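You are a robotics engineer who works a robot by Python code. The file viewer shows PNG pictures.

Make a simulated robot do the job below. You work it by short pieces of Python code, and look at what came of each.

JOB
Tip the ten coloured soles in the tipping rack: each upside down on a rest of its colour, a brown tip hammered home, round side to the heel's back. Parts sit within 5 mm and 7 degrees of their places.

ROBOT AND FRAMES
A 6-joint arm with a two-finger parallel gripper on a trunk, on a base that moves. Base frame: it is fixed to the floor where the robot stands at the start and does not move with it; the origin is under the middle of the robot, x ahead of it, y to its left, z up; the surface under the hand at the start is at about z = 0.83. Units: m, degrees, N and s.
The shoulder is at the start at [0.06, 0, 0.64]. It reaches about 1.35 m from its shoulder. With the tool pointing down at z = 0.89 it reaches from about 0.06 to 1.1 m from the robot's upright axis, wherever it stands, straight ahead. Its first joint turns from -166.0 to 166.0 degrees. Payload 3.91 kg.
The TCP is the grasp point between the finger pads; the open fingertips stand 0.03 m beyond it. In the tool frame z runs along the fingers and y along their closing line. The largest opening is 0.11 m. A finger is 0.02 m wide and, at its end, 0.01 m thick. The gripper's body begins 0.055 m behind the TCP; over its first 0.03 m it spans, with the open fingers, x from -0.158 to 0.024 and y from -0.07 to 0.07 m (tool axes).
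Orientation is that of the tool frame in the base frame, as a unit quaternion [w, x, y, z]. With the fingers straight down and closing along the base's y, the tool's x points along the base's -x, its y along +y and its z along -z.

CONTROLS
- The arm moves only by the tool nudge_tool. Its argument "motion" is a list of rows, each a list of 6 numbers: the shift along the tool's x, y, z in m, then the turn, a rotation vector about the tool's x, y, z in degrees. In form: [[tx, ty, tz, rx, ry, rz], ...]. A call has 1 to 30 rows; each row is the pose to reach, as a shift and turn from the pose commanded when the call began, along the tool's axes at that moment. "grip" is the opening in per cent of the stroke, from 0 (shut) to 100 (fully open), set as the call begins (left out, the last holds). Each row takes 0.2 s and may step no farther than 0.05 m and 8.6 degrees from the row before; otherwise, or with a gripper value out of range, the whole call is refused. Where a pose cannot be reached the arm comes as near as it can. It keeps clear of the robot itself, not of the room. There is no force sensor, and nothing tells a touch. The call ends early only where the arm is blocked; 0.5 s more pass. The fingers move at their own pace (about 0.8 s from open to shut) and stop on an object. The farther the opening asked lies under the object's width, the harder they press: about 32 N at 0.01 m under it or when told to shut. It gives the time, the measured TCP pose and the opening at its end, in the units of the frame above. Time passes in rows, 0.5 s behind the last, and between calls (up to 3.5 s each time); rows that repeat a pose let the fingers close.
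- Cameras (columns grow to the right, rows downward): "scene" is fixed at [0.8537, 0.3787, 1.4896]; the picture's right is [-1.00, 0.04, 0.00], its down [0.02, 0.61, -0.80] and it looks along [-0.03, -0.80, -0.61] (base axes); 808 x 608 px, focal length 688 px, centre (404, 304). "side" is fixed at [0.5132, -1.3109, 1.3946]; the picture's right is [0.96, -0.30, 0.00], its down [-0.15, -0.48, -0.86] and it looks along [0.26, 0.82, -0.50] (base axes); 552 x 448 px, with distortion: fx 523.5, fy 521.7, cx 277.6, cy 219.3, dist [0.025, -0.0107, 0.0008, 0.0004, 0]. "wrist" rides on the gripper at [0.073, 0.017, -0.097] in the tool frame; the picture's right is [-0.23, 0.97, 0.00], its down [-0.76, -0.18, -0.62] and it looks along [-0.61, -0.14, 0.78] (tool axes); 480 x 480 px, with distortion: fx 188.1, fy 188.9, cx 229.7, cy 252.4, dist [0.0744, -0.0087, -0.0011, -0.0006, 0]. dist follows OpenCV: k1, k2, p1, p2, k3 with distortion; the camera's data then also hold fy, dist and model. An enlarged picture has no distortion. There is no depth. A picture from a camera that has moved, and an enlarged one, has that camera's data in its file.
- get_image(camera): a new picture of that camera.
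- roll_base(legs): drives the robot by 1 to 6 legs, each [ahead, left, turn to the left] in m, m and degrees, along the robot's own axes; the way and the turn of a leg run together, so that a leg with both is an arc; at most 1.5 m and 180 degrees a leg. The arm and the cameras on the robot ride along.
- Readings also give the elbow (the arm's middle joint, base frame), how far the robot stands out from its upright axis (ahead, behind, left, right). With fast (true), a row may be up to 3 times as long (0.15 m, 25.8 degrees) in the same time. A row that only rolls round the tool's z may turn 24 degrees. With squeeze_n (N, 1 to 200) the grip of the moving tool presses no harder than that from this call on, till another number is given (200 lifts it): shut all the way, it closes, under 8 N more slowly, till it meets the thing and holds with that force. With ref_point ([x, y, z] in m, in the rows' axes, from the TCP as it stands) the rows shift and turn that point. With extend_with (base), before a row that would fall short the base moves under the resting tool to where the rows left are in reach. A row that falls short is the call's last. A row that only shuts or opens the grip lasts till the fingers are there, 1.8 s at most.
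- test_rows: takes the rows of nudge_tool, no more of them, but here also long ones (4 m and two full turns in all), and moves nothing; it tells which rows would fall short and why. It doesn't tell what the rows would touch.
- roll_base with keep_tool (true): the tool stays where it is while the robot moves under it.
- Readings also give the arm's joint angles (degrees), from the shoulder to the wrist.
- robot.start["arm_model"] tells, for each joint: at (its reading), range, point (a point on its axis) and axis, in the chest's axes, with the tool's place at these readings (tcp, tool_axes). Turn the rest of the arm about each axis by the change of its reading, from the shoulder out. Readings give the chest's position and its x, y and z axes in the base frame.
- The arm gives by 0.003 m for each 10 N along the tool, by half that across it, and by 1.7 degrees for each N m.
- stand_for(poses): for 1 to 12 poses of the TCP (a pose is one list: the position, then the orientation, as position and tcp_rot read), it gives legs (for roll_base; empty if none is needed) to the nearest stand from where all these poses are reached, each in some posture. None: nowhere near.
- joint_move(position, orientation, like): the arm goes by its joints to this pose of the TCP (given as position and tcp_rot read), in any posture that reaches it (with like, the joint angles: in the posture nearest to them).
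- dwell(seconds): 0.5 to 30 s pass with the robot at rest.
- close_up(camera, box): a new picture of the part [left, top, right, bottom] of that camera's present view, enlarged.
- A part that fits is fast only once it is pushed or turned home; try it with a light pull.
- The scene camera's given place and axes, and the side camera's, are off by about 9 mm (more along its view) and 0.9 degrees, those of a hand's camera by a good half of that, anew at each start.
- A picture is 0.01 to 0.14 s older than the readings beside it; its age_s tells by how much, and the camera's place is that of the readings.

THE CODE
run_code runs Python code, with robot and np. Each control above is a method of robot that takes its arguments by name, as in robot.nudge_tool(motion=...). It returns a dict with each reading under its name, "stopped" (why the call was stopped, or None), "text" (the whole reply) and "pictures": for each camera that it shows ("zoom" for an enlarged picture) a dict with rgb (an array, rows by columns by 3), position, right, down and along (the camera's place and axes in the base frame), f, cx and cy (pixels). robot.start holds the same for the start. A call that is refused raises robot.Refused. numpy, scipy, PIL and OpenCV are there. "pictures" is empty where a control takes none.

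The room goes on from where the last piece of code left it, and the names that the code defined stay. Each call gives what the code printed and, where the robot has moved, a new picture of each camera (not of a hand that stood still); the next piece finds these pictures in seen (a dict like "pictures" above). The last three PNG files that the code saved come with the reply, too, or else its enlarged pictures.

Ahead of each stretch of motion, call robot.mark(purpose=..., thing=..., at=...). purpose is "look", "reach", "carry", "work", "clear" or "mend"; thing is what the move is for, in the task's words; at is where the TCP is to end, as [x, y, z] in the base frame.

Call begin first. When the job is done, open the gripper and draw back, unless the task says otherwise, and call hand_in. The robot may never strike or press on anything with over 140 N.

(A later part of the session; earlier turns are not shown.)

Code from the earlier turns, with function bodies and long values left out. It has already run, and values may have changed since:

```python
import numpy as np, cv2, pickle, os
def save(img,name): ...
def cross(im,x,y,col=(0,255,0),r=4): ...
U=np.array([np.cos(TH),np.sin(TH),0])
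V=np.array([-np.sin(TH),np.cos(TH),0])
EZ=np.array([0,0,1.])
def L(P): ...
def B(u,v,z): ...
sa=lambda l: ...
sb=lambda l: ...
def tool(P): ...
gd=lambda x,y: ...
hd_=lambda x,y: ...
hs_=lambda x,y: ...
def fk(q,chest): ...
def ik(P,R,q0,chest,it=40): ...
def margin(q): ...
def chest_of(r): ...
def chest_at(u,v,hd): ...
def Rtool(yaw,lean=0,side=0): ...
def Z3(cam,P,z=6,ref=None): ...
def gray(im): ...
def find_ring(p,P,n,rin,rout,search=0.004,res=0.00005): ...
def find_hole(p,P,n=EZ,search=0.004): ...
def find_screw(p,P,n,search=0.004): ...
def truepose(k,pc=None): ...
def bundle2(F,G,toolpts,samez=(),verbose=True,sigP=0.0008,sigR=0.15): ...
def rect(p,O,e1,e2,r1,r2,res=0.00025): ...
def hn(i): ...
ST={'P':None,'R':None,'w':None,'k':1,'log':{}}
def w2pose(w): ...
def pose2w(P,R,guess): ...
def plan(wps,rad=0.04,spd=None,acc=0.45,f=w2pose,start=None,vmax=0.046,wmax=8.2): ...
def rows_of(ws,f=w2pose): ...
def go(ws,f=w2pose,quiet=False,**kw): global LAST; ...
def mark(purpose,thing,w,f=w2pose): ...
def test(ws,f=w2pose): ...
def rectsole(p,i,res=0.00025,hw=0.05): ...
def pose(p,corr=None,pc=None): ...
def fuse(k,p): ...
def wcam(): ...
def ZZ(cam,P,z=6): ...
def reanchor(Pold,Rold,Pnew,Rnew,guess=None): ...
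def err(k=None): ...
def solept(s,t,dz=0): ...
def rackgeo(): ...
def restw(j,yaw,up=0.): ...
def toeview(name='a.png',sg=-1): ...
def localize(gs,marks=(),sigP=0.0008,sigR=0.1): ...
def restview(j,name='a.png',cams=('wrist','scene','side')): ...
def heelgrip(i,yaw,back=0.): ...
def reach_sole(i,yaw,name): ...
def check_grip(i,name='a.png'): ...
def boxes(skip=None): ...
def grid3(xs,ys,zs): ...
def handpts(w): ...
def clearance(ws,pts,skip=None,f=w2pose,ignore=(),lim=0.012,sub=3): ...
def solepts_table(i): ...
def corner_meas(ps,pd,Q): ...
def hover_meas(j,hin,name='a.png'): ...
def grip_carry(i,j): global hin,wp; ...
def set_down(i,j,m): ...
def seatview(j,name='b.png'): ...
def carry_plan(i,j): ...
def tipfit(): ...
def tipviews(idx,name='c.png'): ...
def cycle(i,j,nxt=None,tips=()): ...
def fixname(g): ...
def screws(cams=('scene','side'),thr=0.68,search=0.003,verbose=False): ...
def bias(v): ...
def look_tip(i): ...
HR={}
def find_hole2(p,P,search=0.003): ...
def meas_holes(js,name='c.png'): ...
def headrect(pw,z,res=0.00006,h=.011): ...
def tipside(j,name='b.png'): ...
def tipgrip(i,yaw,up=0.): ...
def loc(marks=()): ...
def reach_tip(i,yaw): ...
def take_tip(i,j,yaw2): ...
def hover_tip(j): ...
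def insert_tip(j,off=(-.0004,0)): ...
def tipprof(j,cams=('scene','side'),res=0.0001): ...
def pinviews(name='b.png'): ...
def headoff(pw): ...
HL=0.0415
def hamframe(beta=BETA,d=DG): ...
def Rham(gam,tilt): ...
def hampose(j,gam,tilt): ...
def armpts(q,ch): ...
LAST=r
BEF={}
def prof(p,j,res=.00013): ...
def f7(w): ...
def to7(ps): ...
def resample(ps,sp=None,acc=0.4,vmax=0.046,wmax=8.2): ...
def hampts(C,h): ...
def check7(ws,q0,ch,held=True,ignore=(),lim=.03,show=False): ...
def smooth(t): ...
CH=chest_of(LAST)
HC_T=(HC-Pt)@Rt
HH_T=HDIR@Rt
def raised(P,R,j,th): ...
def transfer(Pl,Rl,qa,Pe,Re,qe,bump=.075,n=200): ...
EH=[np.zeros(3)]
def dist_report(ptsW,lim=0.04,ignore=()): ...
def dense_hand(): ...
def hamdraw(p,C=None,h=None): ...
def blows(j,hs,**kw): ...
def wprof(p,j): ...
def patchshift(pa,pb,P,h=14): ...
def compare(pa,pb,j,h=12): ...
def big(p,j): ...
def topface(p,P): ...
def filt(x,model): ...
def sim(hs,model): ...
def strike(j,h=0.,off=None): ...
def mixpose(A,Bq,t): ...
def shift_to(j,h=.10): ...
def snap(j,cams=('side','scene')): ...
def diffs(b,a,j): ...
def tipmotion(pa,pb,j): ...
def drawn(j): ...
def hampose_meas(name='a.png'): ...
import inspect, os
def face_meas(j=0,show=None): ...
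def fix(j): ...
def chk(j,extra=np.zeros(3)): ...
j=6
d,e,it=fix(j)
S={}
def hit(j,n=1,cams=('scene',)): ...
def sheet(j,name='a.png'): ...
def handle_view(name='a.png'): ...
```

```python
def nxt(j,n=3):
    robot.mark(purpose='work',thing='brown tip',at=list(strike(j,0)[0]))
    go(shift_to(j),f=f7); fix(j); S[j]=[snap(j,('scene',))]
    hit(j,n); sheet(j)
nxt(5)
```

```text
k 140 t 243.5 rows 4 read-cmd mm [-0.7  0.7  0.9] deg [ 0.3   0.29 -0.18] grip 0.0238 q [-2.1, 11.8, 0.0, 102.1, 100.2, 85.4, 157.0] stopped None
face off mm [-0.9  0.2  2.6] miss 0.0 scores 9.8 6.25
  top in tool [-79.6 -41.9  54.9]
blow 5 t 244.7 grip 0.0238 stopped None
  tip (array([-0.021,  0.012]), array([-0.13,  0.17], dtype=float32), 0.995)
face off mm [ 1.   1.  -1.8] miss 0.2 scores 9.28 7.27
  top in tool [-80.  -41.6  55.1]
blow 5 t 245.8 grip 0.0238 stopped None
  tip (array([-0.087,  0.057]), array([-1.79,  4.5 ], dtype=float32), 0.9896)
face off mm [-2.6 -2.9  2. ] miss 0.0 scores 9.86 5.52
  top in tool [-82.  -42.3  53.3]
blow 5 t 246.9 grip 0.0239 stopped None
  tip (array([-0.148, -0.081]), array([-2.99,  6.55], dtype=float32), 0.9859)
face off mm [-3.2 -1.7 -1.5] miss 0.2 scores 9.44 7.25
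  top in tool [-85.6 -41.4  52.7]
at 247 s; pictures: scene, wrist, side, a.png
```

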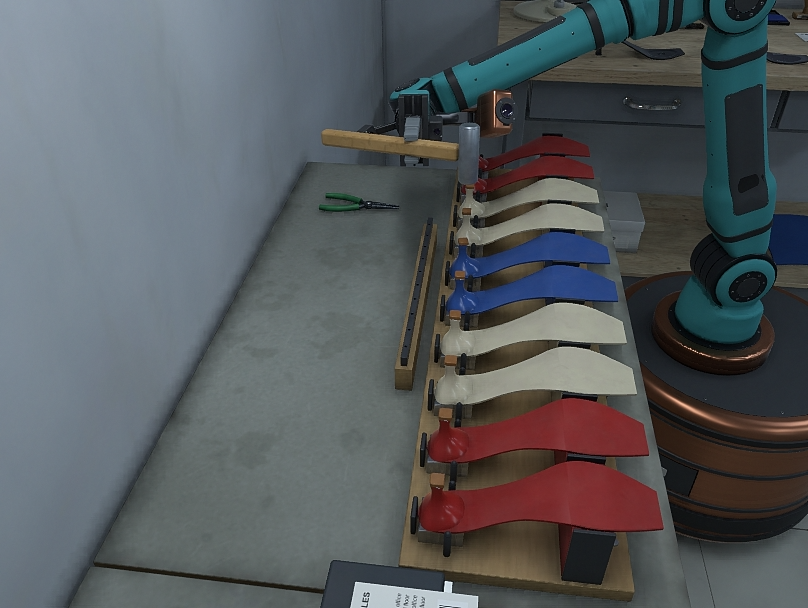

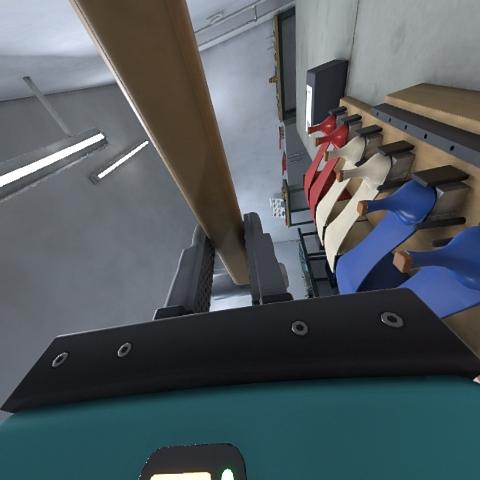

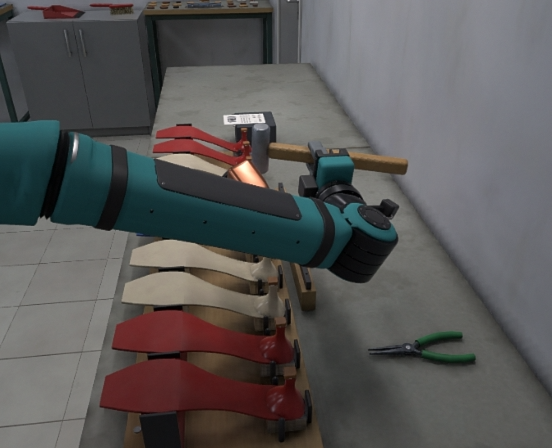

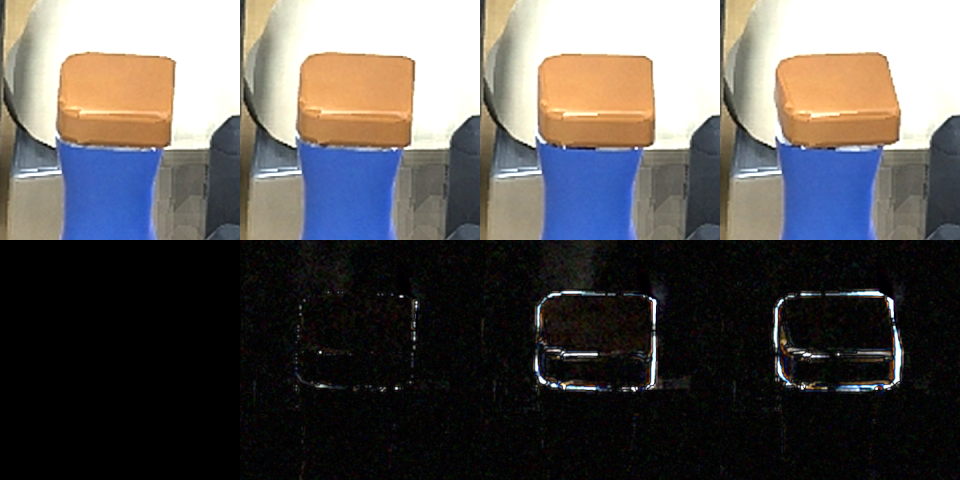

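```python
def topv(p,j,res=.00008,h=.011): 
    return np.clip(rect(p,HR[j]+[0,0,.0055],U,-V,(-h,h),(-h,h),res)*1.5,0,255).astype(np.uint8)
ims=[]
for j in range(10):
    p=ZZ('scene',HR[j],6); im=topv(p,j).copy(); 
    for x in (60,215): cv2.line(im,(x,0),(x,274),(0,255,0),1); cv2.line(im,(0,x),(274,x),(0,255,0),1)
    cv2.putText(im,str(j),(5,20),0,.7,(255,255,0),2); ims.append(im)
save(np.vstack([np.hstack(ims[:5]),np.hstack(ims[5:])]),'a.png')
save(np.hstack([topv(s['scene'],5,.00006) for s in S[5]]),'b.png')
save(np.hstack([prof(s['scene'],5,.00008) for s in S[5]]),'c.png')
```

```text
at 247 s; pictures: a.png, b.png, c.png
```

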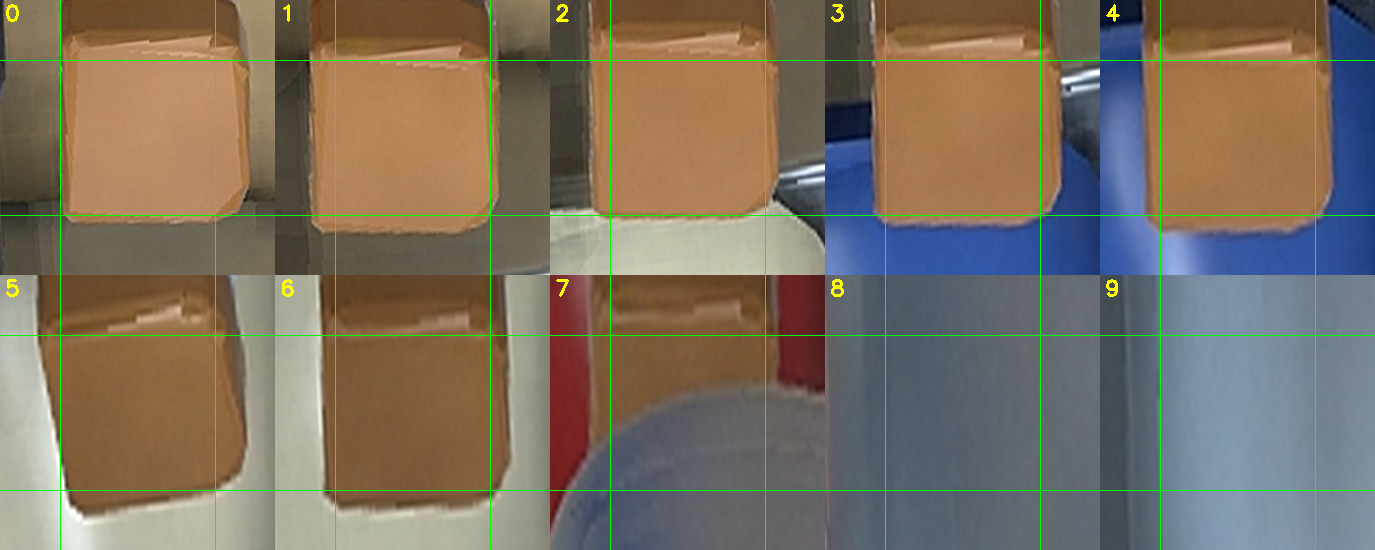

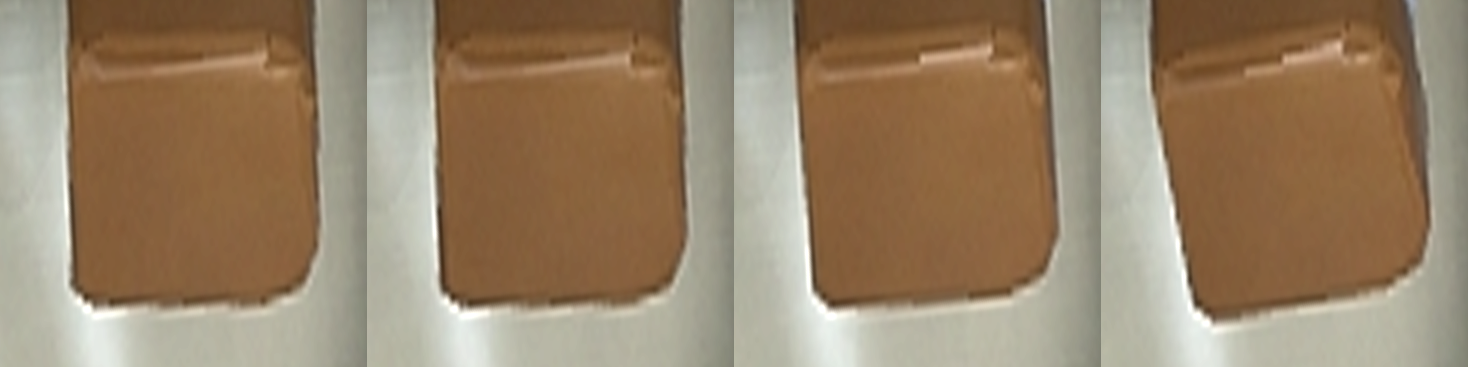

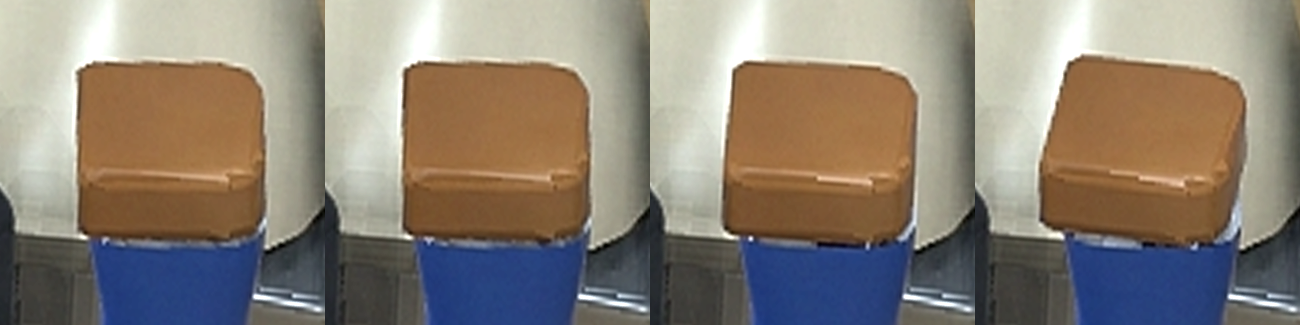

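```python
def tipyaw(p,j,show=False):
    """yaw of a tip (deg, ccw from above) from its flat side, and the side's u offset"""
    res=.00005; h=.011; im=rect(p,HR[j]+[0,0,.0045],U,-V,(-h,h),(-h,h),res).astype(np.float32)
    br=(im[...,0]-im[...,2])/(im.sum(-1)+30); br=cv2.GaussianBlur(br,(0,0),1.5); xs=[];ys=[]
    ref=np.median(br[200:240,200:240])
    g=np.sqrt((cv2.Sobel(cv2.GaussianBlur(im,(0,0),2),cv2.CV_32F,1,0)**2).sum(-1))
    for y in range(150,330,4):
        x=180
        while x>20 and abs(br[y,x]-ref)<.45*abs(ref): x-=1
        s=g[y,max(x-8,0):x+9]**2; xs.append(max(x-8,0)+(s*np.arange(len(s))).sum()/s.sum()); ys.append(y)
    xs=np.array(xs);ys=np.array(ys); k=np.ones(len(xs),bool)
    for i in range(3):
        c=np.polyfit(ys[k],xs[k],1); r=xs-np.polyval(c,ys); k=np.abs(r)<max(1,2*r[k].std())
    return round(np.degrees(np.arctan(c[0])),1),round((np.polyval(c,220)*res-h)*1000,2),round(r[k].std(),1)
print([tipyaw(s['scene'],5) for s in S[5]]); print([tipyaw(s['scene'],6) for s in S[6]])
print([tipyaw(ZZ('scene',HR[j],6),j) for j in range(7)])
def chkp(ps):
    q=np.array(LAST['joint angles'],float); out={}
    for n,(P,R) in enumerate(ps):
        A=fk(q,CH)[:2]
        for t in np.linspace(0,1,8)[1:]: q,e=ik(*mixpose(A,(P,R),t),q,CH)
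        loc=dict(handpts(.022)); loc.update(hampts(HCN,HHN))
        pts={k:P+x@R.T for k,x in loc.items()}; pts.update(armpts(q,CH))
        for k,v in dist_report(pts,.04,()).items():
            if v[0]<out.get(k,(999,))[0]: out[k]=v+(n,)
    print(q.round(0),round(e,5),out)
d,e,it=fix(5)
Pt,Rt=truepose(ST['k']); top=ST['P']+ST['R']@(HC_T-[0,HL,0])+EH[0]; HCN=(top-Pt)@Rt; HCN[1]=0
HHN=np.array([-np.cos(np.radians(22)),0,np.sin(np.radians(22))]); print(HCN,HH_T)
print('read-cmd',L(np.array(LAST['position'])-ST['P'])*1000,'true-read',L(Pt-np.array(LAST['position']))*1000)
P,R=strike(5,0)
chkp([(P+B(-.003,-.027,dz),R) for dz in(.02,-.005)])
for j in range(5,10): print(j,[round(x,4) for x in L(HR[j])])
```

```text
[(np.float64(1.1), np.float64(-6.88), np.float64(0.8)), (np.float64(0.9), np.float64(-6.84), np.float64(0.6)), (np.float64(5.1), np.float64(-6.91), np.float64(0.6)), (np.float64(10.8), np.float64(-7.16), np.float64(0.6))]
[(np.float64(1.6), np.float64(-7.06), np.float64(0.5)), (np.float64(0.6), np.float64(-7.11), np.float64(0.9)), (np.float64(1.1), np.float64(-7.23), np.float64(0.8)), (np.float64(1.8), np.float64(-7.27), np.float64(0.4))]
[(np.float64(-13.9), np.float64(-7.9), np.float64(28.7)), (np.float64(-0.2), np.float64(-8.22), np.float64(0.8)), (np.float64(0.3), np.float64(-7.82), np.float64(0.8)), (np.float64(1.6), np.float64(-7.17), np.float64(0.6)), (np.float64(1.4), np.float64(-7.38), np.float64(0.3)), (np.float64(10.8), np.float64(-7.16), np.float64(0.6)), (np.float64(1.8), np.float64(-7.27), np.float64(0.4))]
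face off mm [ 0.1 -0.   0.1] miss 0.29 scores 9.41 7.04
  top in tool [-85.5 -41.5  52.7]
[-0.0855  0.      0.0527] [-0.8683 -0.0035  0.4961]
read-cmd [ 0.847  -0.0107  0.8863] true-read [0. 0. 0.]
[ -1.  14.   0. 106.  92.  83. 149.] 1e-05 {'copper': (15, 'rheel7', 1), 'head': (3, 'rheel5', 1), 'rail': (25, 'strip', 1), 'handle': (27, 'rheel5', 1), 'forearm': (38, 'rheel8', 1), 'j6': (37, 'rheel8', 1)}
5 [np.float64(0.8024), np.float64(-0.3884), np.float64(0.9156)]
6 [np.float64(0.8024), np.float64(-0.4817), np.float64(0.9155)]
7 [np.float64(0.802), np.float64(-0.5731), np.float64(0.9156)]
8 [np.float64(0.8018), np.float64(-0.6652), np.float64(0.9156)]
9 [np.float64(0.8016), np.float64(-0.757), np.float64(0.9157)]
at 247 s; pictures: 753_zoom.png, 754_zoom.png, 755_zoom.png
```

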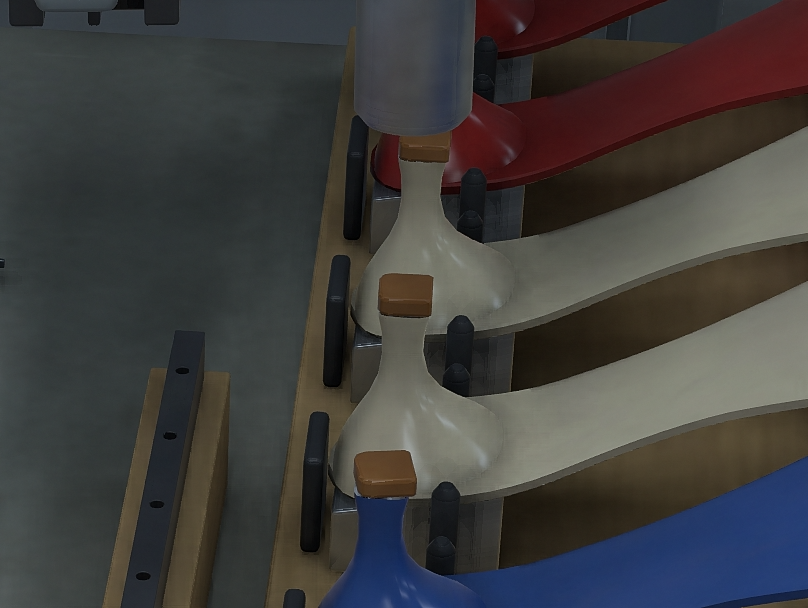

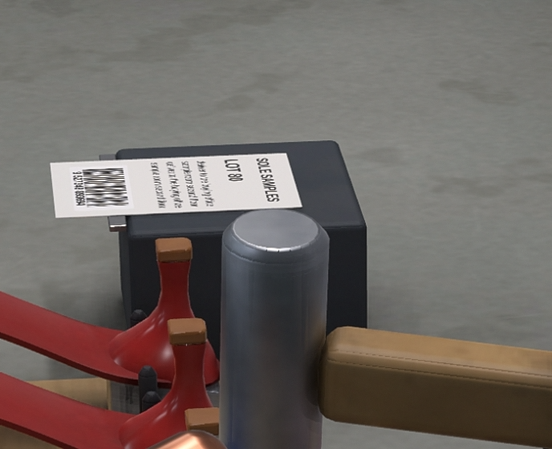

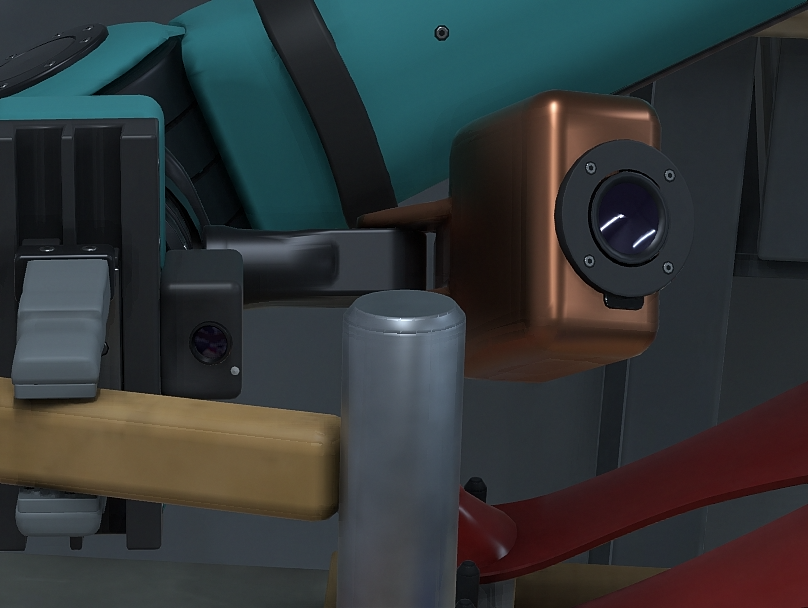

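```python
def headpose(j,du,dv,dz):
    P,R=strike(j,0); return P+B(du,dv,dz),R
def path(ps,n=40,**kw):
    seq=[(ST['P'],ST['R'])]+list(ps); out=[]
    for A,Bq in zip(seq[:-1],seq[1:]): out+=[mixpose(A,Bq,t) for t in np.linspace(0,1,n)[(1 if out else 0):]]
    return resample(out,**kw)
j=5
tg=headpose(5,-.001,-.029,-.005)
robot.mark(purpose='mend',thing='brown tip',at=list(tg[0]))
ws=path([headpose(5,-.001,-.029,.02),tg],acc=.35)
go(ws,f=f7)
```

```text
k 144 t 248.5 rows 5 read-cmd mm [ 0.1  1.1 -0.3] deg [0.17 0.08 0.06] grip 0.0239 q [-0.7, 13.9, 0.0, 106.1, 91.9, 83.3, 149.4] stopped None
at 248 s; pictures: scene, wrist, side
```

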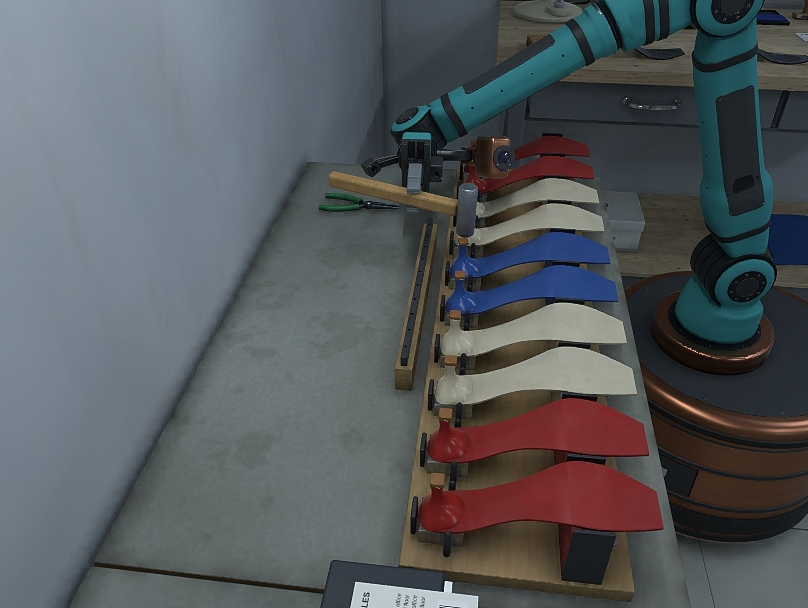

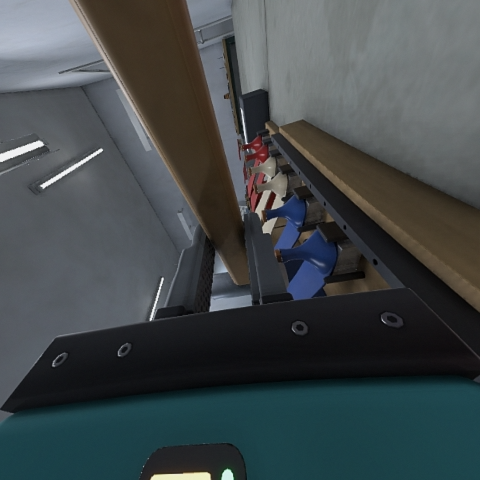

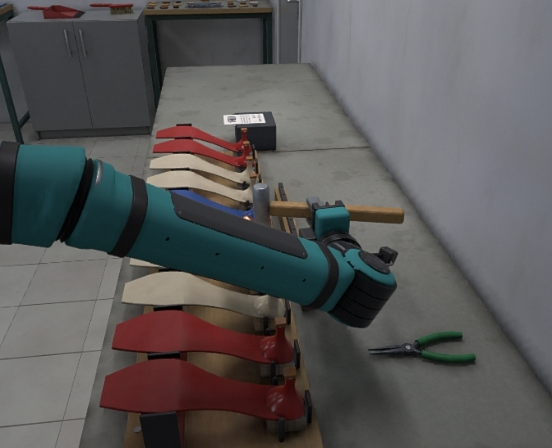

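```python
def look5(j=5,name='a.png'):
    d,e,it=face_meas(j); top=ST['P']+ST['R']@(HC_T-[0,HL,0])+EH[0]+d; Pt,Rt=truepose(ST['k'])
    low=top+Rt@[0,2*HL,0]; print('lower face rel. tip top',(L(low-HR[j]-[0,0,.0055])*1000).round(1),'miss',round(e*1000,2))
    p=ZZ('scene',HR[j],6); print('yaw',tipyaw(p,j))
    a=np.clip(rect(p,HR[j],U,-EZ,(-.03,.03),(-.045,.015),.00012)*1.6,0,255).astype(np.uint8)
    b=topv(p,j,.00012,.03)
    save(np.hstack([a,b,np.vstack([cv2.resize(i,(250,250)) for i in it])]),name); return low,p
low,p5=look5()
```

```text
face off mm [-0.4  0.3  0.9] miss 0.0 scores 7.46 7.02
lower face rel. tip top [ -1.5 -28.4  -4.1] miss 0.0
yaw (np.float64(10.8), np.float64(-7.15), np.float64(0.5))
at 248 s; pictures: a.png
```

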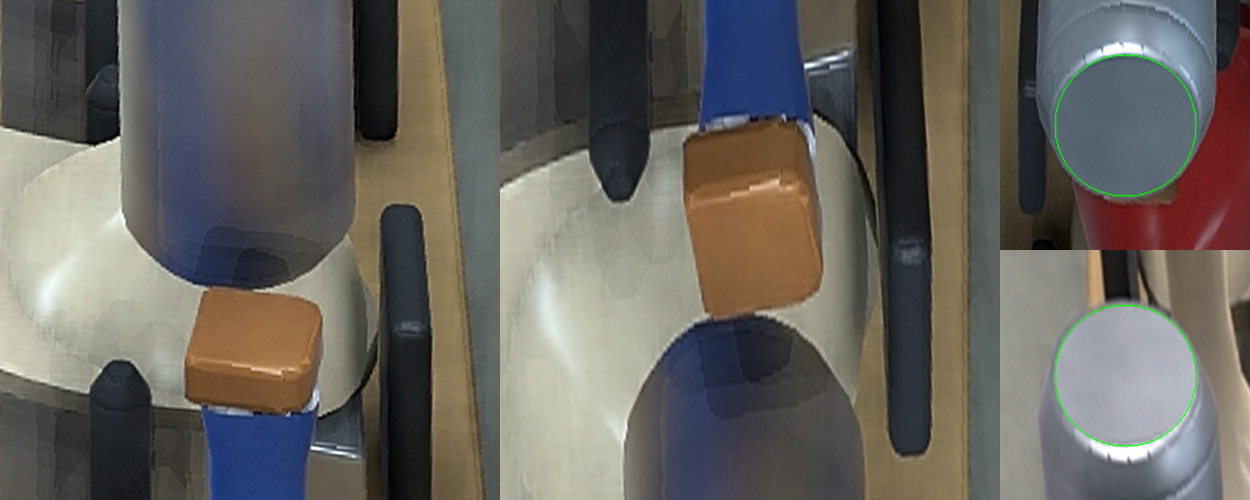

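```python
def rel(steps):
    P0,R0=ST['P'].copy(),ST['R'].copy()
    return go(to7([(P0+B(*s)/1000,R0) for s in steps]),f=f7)
robot.mark(purpose='mend',thing='brown tip',at=list(ST['P']+B(-.0047,.0066,-.0008)))
rel([(-2,3.3,-.6),(-3.5,5.4,-.8),(-4.1,6.0,-.8),(-4.7,6.6,-.8)])
low,p5b=look5()
```

```text
k 145 t 249.5 rows 4 read-cmd mm [1.1 0.4 0.1] deg [ 0.18  0.   -0.02] grip 0.0239 q [-1.3, 13.7, 0.0, 106.4, 92.2, 82.8, 149.2] stopped None
face off mm [ 0.7 -0.8  1. ] miss 0.1 scores 7.49 6.98
lower face rel. tip top [ -5.  -23.   -4.8] miss 0.1
yaw (np.float64(5.4), np.float64(-6.92), np.float64(0.8))
at 250 s; pictures: scene, wrist, side, a.png
```

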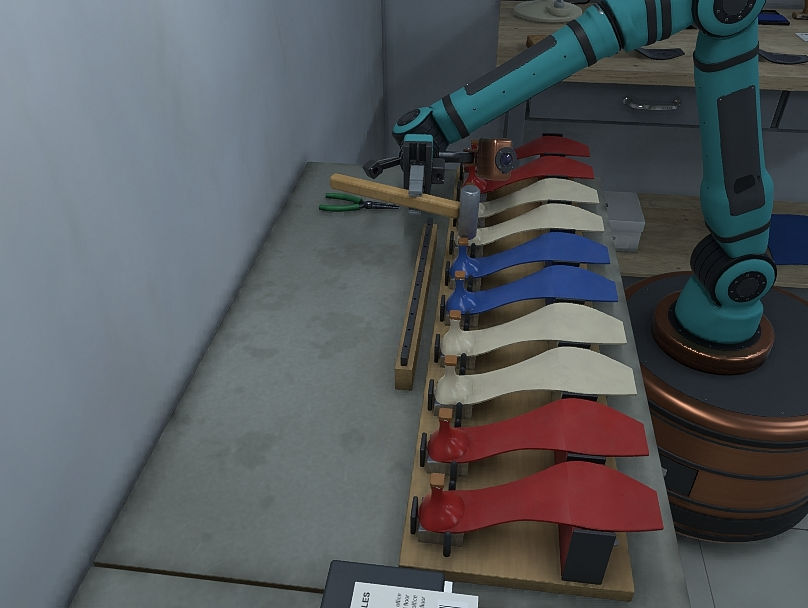

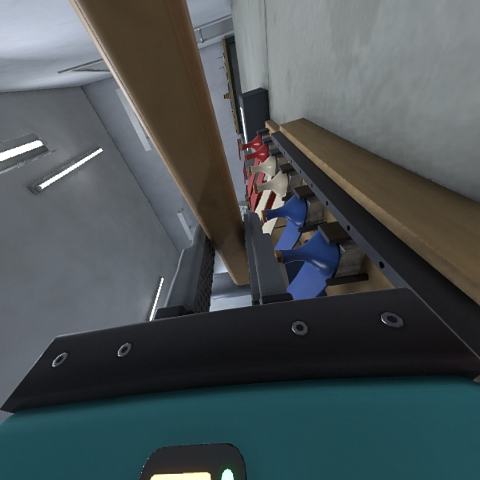

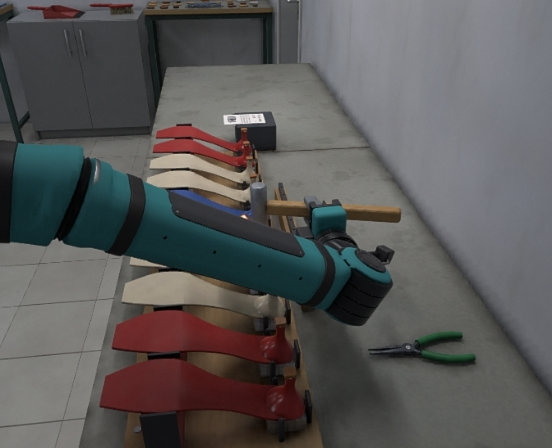

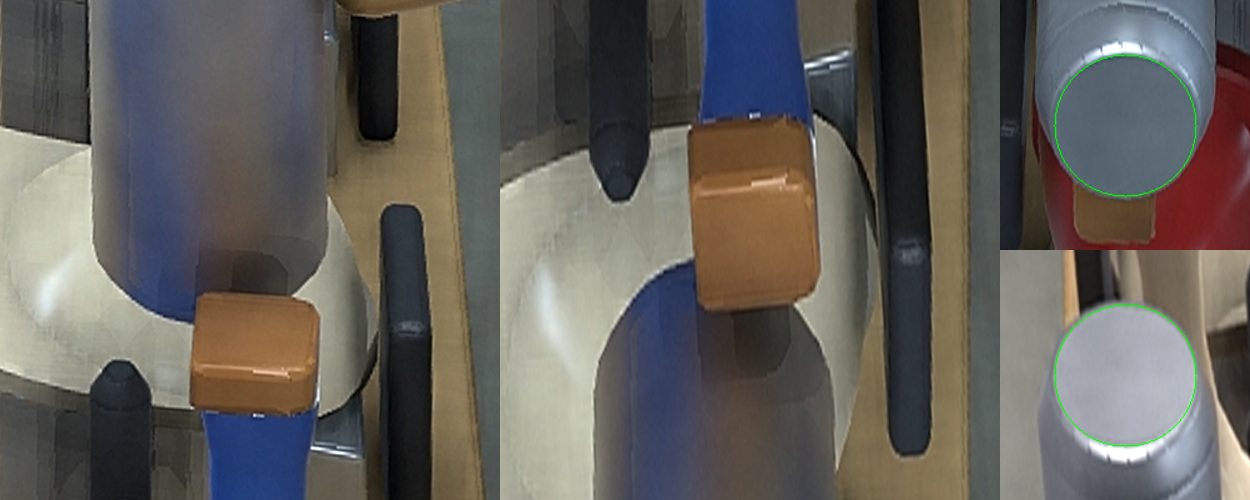

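```python
robot.mark(purpose='mend',thing='brown tip',at=list(ST['P']+B(-.0008,.0007,0)))
rel([(-.8,.7,0)])
low,p5c=look5()
```

```text
k 146 t 250.2 rows 1 read-cmd mm [ 1.3 -0.   0.8] deg [0.17 0.08 0.06] grip 0.0239 q [-1.4, 13.6, 0.0, 106.5, 92.3, 82.7, 149.3] stopped None
face off mm [ 0.3 -0.1  1.7] miss 0.0 scores 7.5 6.85
lower face rel. tip top [ -6.3 -21.5  -4.1] miss 0.0
yaw (np.float64(-1.3), np.float64(-7.4), np.float64(1.4))
at 250 s; pictures: scene, wrist, side, a.png
```

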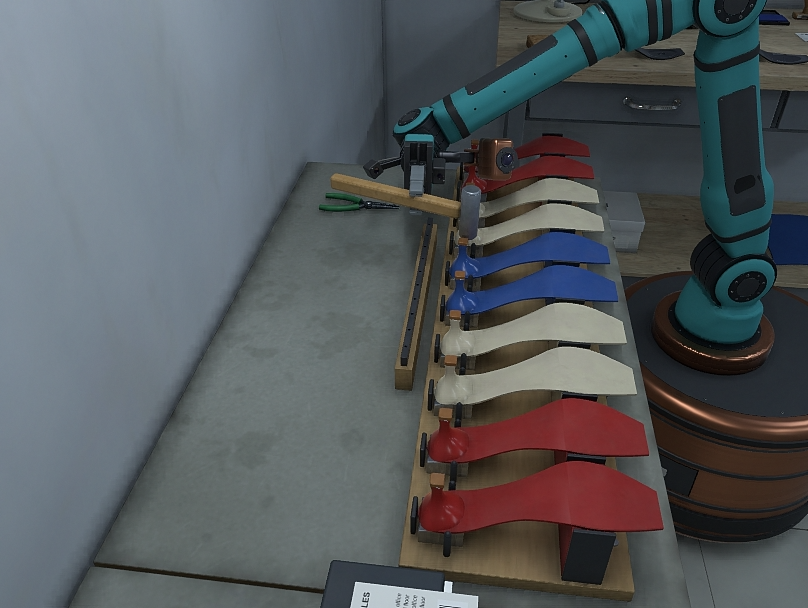

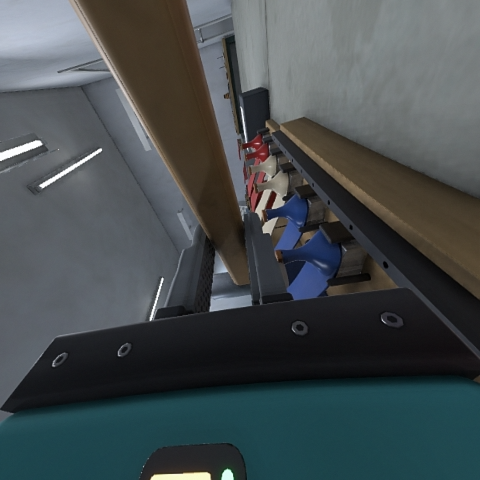

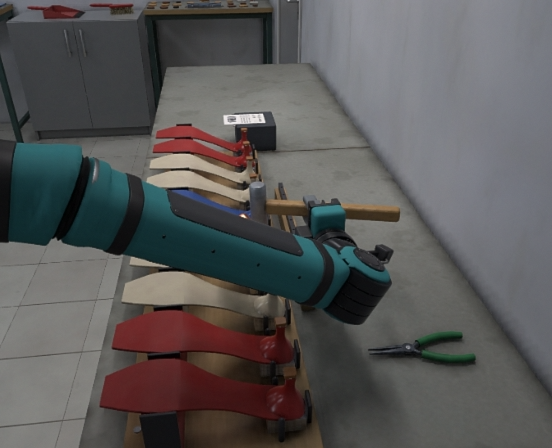

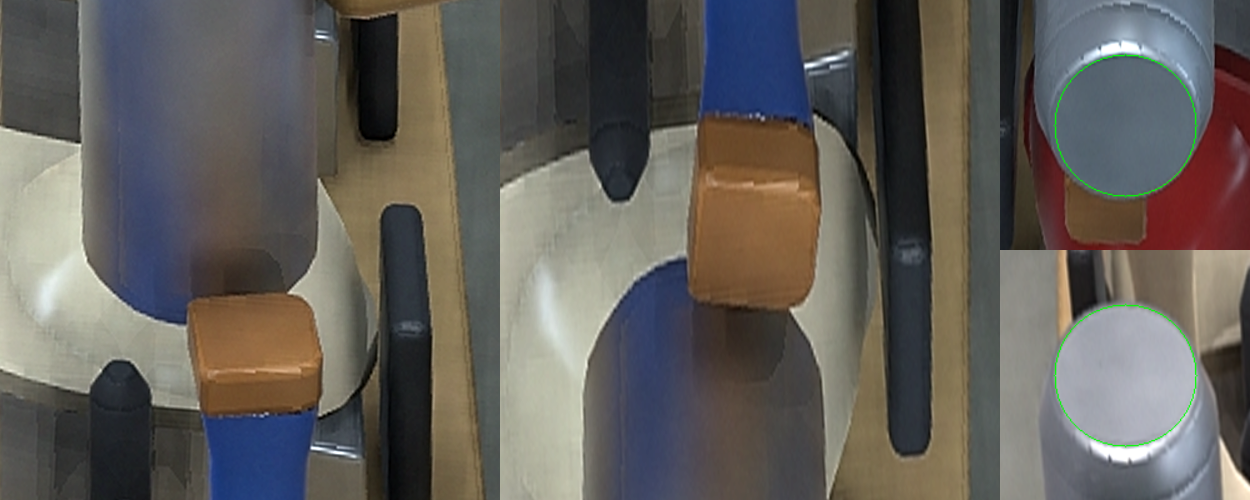

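```python
import types
fs=[(n,f.__code__.co_filename) for n,f in globals().items() if isinstance(f,types.FunctionType) and f.__code__.co_filename.startswith('code')]
print(sorted(fs,key=lambda x:int(x[1][4:]))[-45:])
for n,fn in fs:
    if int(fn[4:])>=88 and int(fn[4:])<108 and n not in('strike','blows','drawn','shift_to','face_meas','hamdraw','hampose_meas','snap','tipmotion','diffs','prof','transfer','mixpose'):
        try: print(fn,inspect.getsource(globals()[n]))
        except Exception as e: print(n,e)
print(ST['log'][-22:])
```

```text
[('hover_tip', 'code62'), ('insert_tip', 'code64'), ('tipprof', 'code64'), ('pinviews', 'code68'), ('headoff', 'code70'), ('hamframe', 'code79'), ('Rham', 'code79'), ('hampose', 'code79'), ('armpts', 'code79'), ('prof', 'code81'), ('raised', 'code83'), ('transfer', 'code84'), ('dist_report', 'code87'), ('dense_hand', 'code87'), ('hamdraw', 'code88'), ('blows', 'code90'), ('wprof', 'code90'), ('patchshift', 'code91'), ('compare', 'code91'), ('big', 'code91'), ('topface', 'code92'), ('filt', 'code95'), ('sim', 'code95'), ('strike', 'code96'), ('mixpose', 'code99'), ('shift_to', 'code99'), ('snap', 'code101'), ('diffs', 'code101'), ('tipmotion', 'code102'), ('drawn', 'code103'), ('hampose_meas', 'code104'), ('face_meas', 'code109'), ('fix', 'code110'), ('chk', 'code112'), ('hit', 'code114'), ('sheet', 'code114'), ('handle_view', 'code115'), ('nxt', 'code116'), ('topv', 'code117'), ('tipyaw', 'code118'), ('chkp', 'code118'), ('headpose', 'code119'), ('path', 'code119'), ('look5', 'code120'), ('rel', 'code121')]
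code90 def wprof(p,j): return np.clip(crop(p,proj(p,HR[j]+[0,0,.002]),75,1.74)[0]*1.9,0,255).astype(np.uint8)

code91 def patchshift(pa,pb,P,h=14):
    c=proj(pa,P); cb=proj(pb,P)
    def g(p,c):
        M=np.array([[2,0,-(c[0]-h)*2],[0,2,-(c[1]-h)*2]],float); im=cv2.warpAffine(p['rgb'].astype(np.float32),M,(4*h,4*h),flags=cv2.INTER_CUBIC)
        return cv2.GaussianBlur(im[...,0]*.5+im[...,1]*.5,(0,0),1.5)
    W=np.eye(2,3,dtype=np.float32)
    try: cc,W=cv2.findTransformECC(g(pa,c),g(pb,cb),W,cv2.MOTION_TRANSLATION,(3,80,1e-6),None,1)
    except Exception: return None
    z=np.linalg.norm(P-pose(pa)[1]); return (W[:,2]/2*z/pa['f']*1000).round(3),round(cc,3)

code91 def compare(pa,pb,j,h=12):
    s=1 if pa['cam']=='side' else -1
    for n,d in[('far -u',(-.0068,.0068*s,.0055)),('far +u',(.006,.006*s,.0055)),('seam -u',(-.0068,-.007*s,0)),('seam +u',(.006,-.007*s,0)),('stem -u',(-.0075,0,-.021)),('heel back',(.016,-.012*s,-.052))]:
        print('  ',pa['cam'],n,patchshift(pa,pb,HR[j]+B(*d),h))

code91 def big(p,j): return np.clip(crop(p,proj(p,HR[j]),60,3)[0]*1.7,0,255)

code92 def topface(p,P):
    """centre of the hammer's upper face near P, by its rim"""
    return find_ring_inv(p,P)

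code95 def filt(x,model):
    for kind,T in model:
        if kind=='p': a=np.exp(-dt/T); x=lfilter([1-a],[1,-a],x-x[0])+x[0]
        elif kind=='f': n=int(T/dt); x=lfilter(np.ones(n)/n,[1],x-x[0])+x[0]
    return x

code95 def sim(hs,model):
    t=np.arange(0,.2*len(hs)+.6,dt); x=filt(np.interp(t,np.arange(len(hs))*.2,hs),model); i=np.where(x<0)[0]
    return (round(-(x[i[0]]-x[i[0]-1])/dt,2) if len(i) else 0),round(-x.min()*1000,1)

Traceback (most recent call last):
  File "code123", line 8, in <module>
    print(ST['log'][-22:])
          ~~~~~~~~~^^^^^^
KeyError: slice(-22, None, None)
at 250 s; pictures: none, as the robot has not moved
```

```python
import linecache
p=ZZ('scene',HR[7],6); 
for j in (6,7): chkp([headpose(j,-.001,-.029,.015),headpose(j,-.001,-.029,-.004),headpose(j,-.007,-.021,-.004)])
print({k:(list(v.keys())) for k,v in BEF.items()})
for j in(7,8,9): print(j,tipyaw(BEF[j]['scene'],j))
```

```text
[  7.  12.   0. 108.  89.  89. 149.] 0.0 {'copper': (16, 'rheel8', 1), 'head': (-2, 'rheel6', 2), 'handle': (26, 'rheel6', 2), 'forearm': (34, 'rheel9', 2), 'j6': (33, 'rheel9', 2), 'block': (38, 'rheel8', 2)}
[ 15.  12.   0. 109.  85.  94. 148.] 0.0 {'copper': (17, 'rheel9', 1), 'head': (-3, 'rheel7', 2), 'block': (33, 'rheel9', 2), 'handle': (26, 'rheel7', 2), 'rail': (39, 'rbell8', 2), 'wrist': (37, 'rheel9', 2)}
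{0: ['scene'], 1: ['scene'], 2: ['scene'], 3: ['scene'], 4: ['scene'], 5: ['scene'], 6: ['scene', 'side'], 7: ['scene', 'side'], 8: ['scene', 'side'], 9: ['scene', 'side']}
7 (np.float64(16.5), np.float64(-8.64), np.float64(4.1))
8 (np.float64(1.7), np.float64(-7.64), np.float64(0.4))
9 (np.float64(1.6), np.float64(-7.73), np.float64(0.2))
at 250 s; pictures: 771_zoom.png
```

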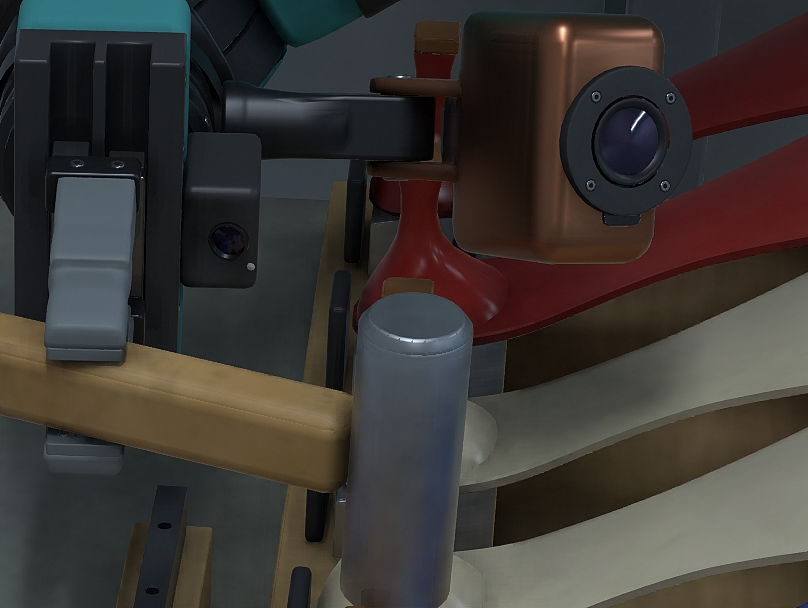

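```python
tg=headpose(7,-.003,-.0275,-.005)
robot.mark(purpose='look',thing='brown tip',at=list(tg[0]))
P0,R0=ST['P'].copy(),ST['R'].copy()
ws=path([(P0+B(.001,-.005,.002),R0),headpose(5,-.005,-.04,.02),headpose(6,-.003,0,.028),headpose(7,-.003,-.015,.024),headpose(7,-.003,-.0275,.012),tg],acc=.35)
go(ws,f=f7)
low,p7a=look5(7)
```

```text
k 147 t 252.3 rows 8 read-cmd mm [ 0.3 -0.6 -0.2] deg [0.13 0.59 0.05] grip 0.0239 q [15.3, 11.7, 0.0, 109.1, 85.2, 94.3, 148.7] stopped None
face off mm [-0.  -0.2  1.4] miss 0.0 scores 8.29 5.4
lower face rel. tip top [ -3.9 -27.5  -3.7] miss 0.0
yaw (np.float64(0.4), np.float64(-7.93), np.float64(0.3))
at 252 s; pictures: scene, wrist, side, a.png
```

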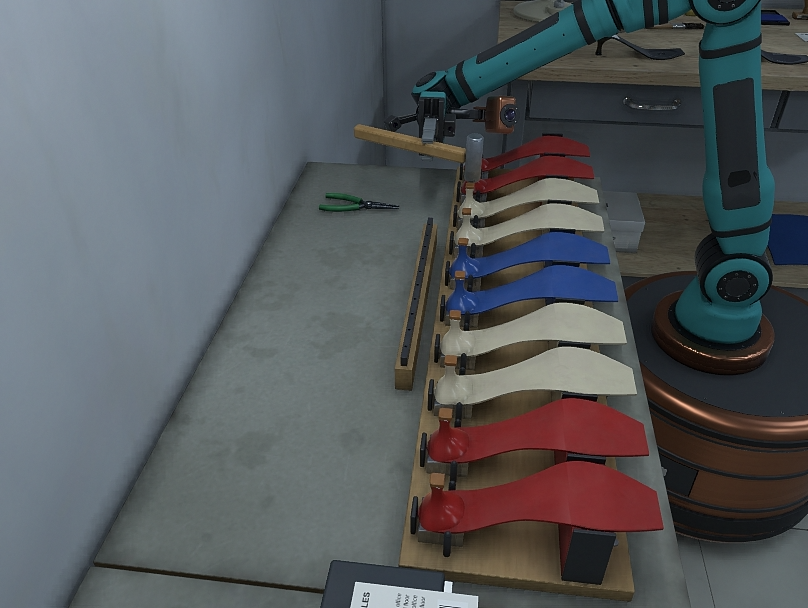

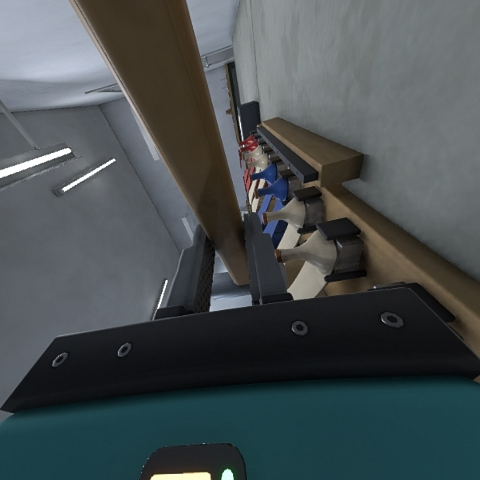

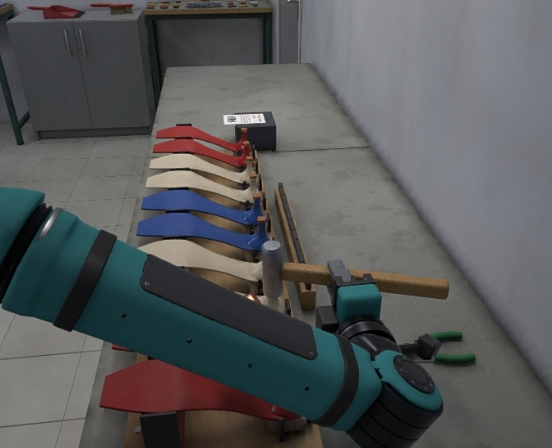

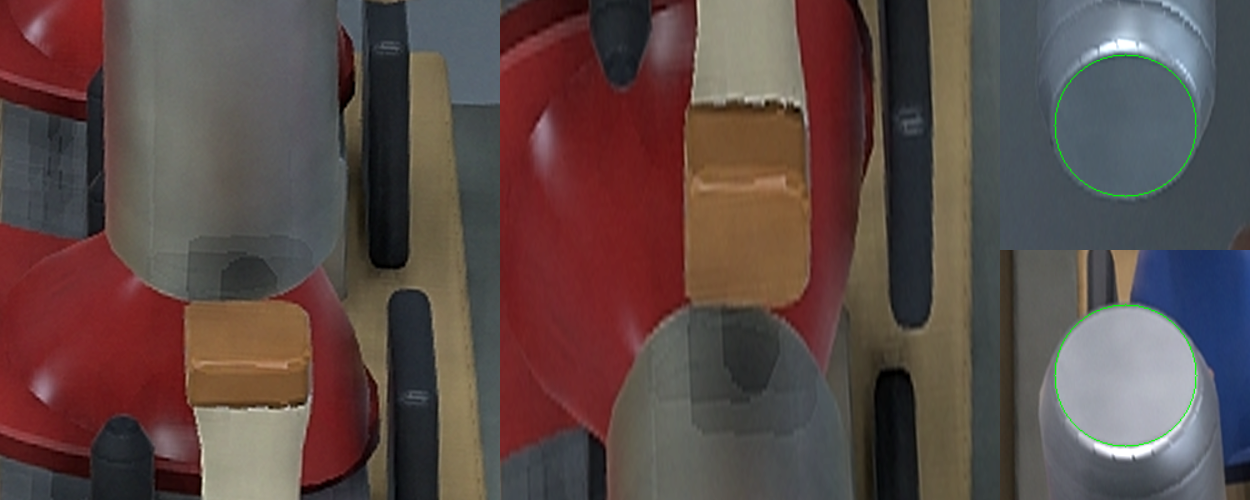

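```python
robot.mark(purpose='look',thing='brown tip',at=list(ST['P']+B(-.0033,.0059,-.0006)))
rel([(-1.3,3.2,-.4),(-2.3,4.9,-.6),(-2.8,5.4,-.6),(-3.3,5.9,-.6)])
low,p7b=look5(7)
def dimg(pa,pb,j,name='b.png'):
    A_,B_=big(pa,j),big(pb,j); save(np.hstack([A_,B_,np.clip(np.abs(A_-B_)*4,0,255)]).astype(np.uint8),name)
dimg(p7a,p7b,7)
```

```text
k 148 t 253.2 rows 4 read-cmd mm [ 1.5 -0.9 -0.6] deg [ 0.13  0.59 -0.11] grip 0.0239 q [14.8, 11.5, 0.0, 109.5, 85.4, 93.8, 148.5] stopped None
face off mm [ 0.6 -0.   0.9] miss 0.1 scores 8.35 5.61
lower face rel. tip top [ -6.6 -21.4  -4.7] miss 0.1
yaw (np.float64(0.7), np.float64(-8.21), np.float64(0.9))
at 253 s; pictures: scene, wrist, side, a.png, b.png
```

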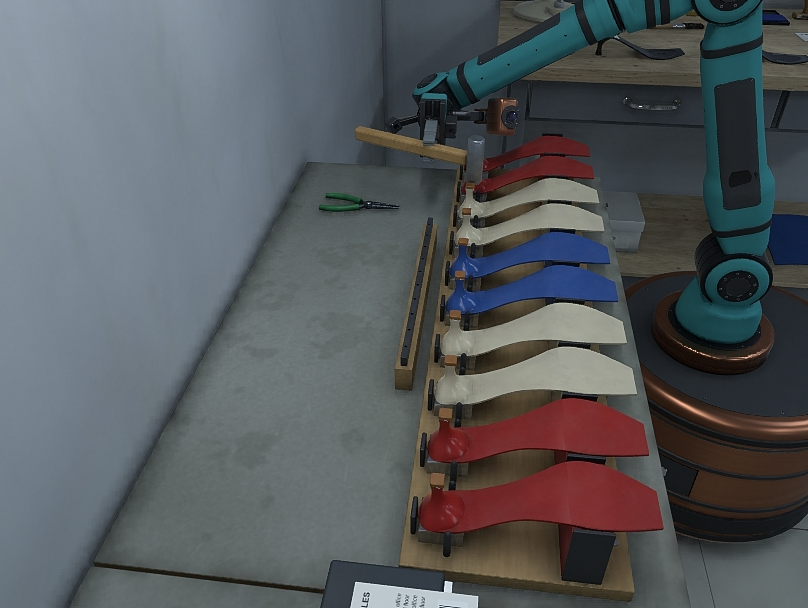

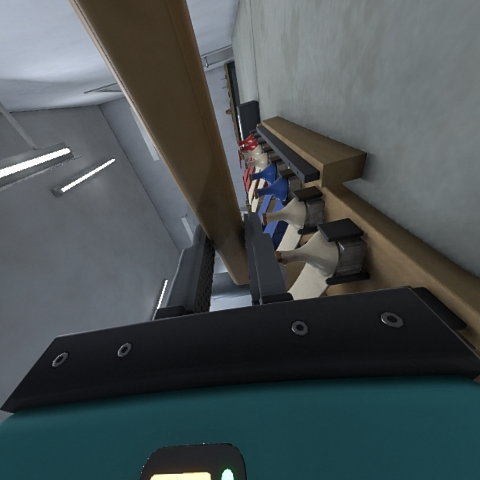

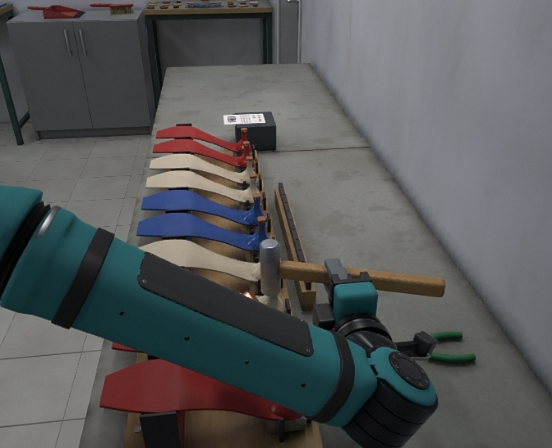

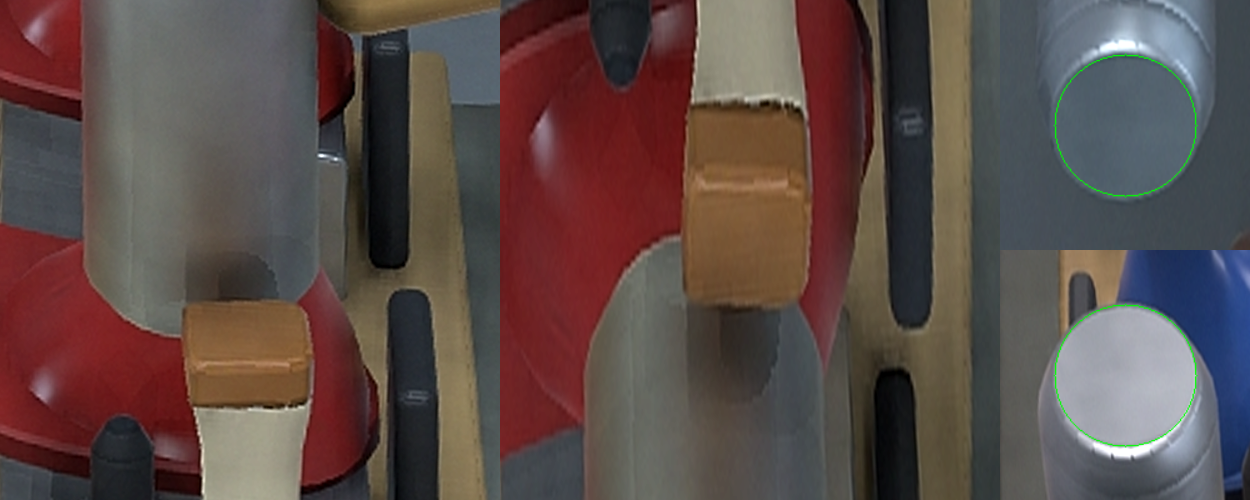

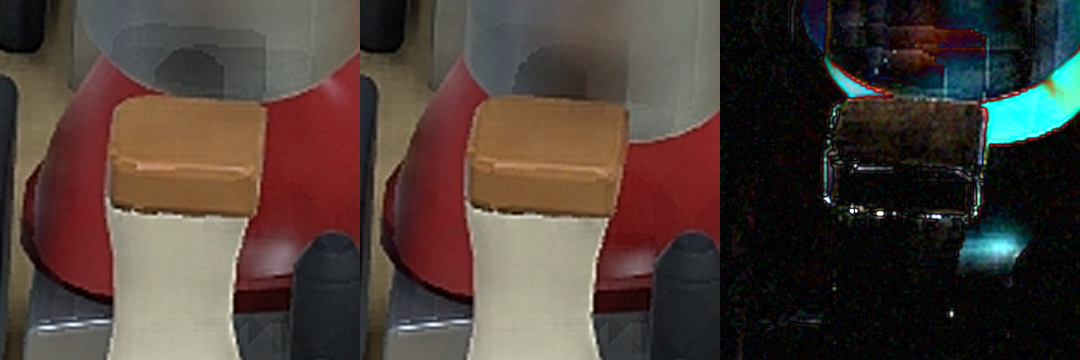

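```python
rel([(-.45,.4,0)])
low,p7c=look5(7); dimg(p7a,p7c,7); print(tipmotion(p7a,p7c,7))
```

```text
k 149 t 253.8 rows 1 read-cmd mm [ 0.1 -0.1 -0.9] deg [ 0.13  0.59 -0.11] grip 0.0239 q [14.7, 11.4, 0.0, 109.6, 85.4, 93.8, 148.5] stopped None
face off mm [0.1 0.  0.7] miss 0.0 scores 8.37 5.76
lower face rel. tip top [ -7.5 -21.   -4.9] miss 0.0
yaw (np.float64(0.9), np.float64(-8.44), np.float64(0.4))
(array([-0.11 ,  1.147]), array([14.82, -3.61], dtype=float32), 0.9033)
at 254 s; pictures: scene, wrist, side, a.png, b.png
```

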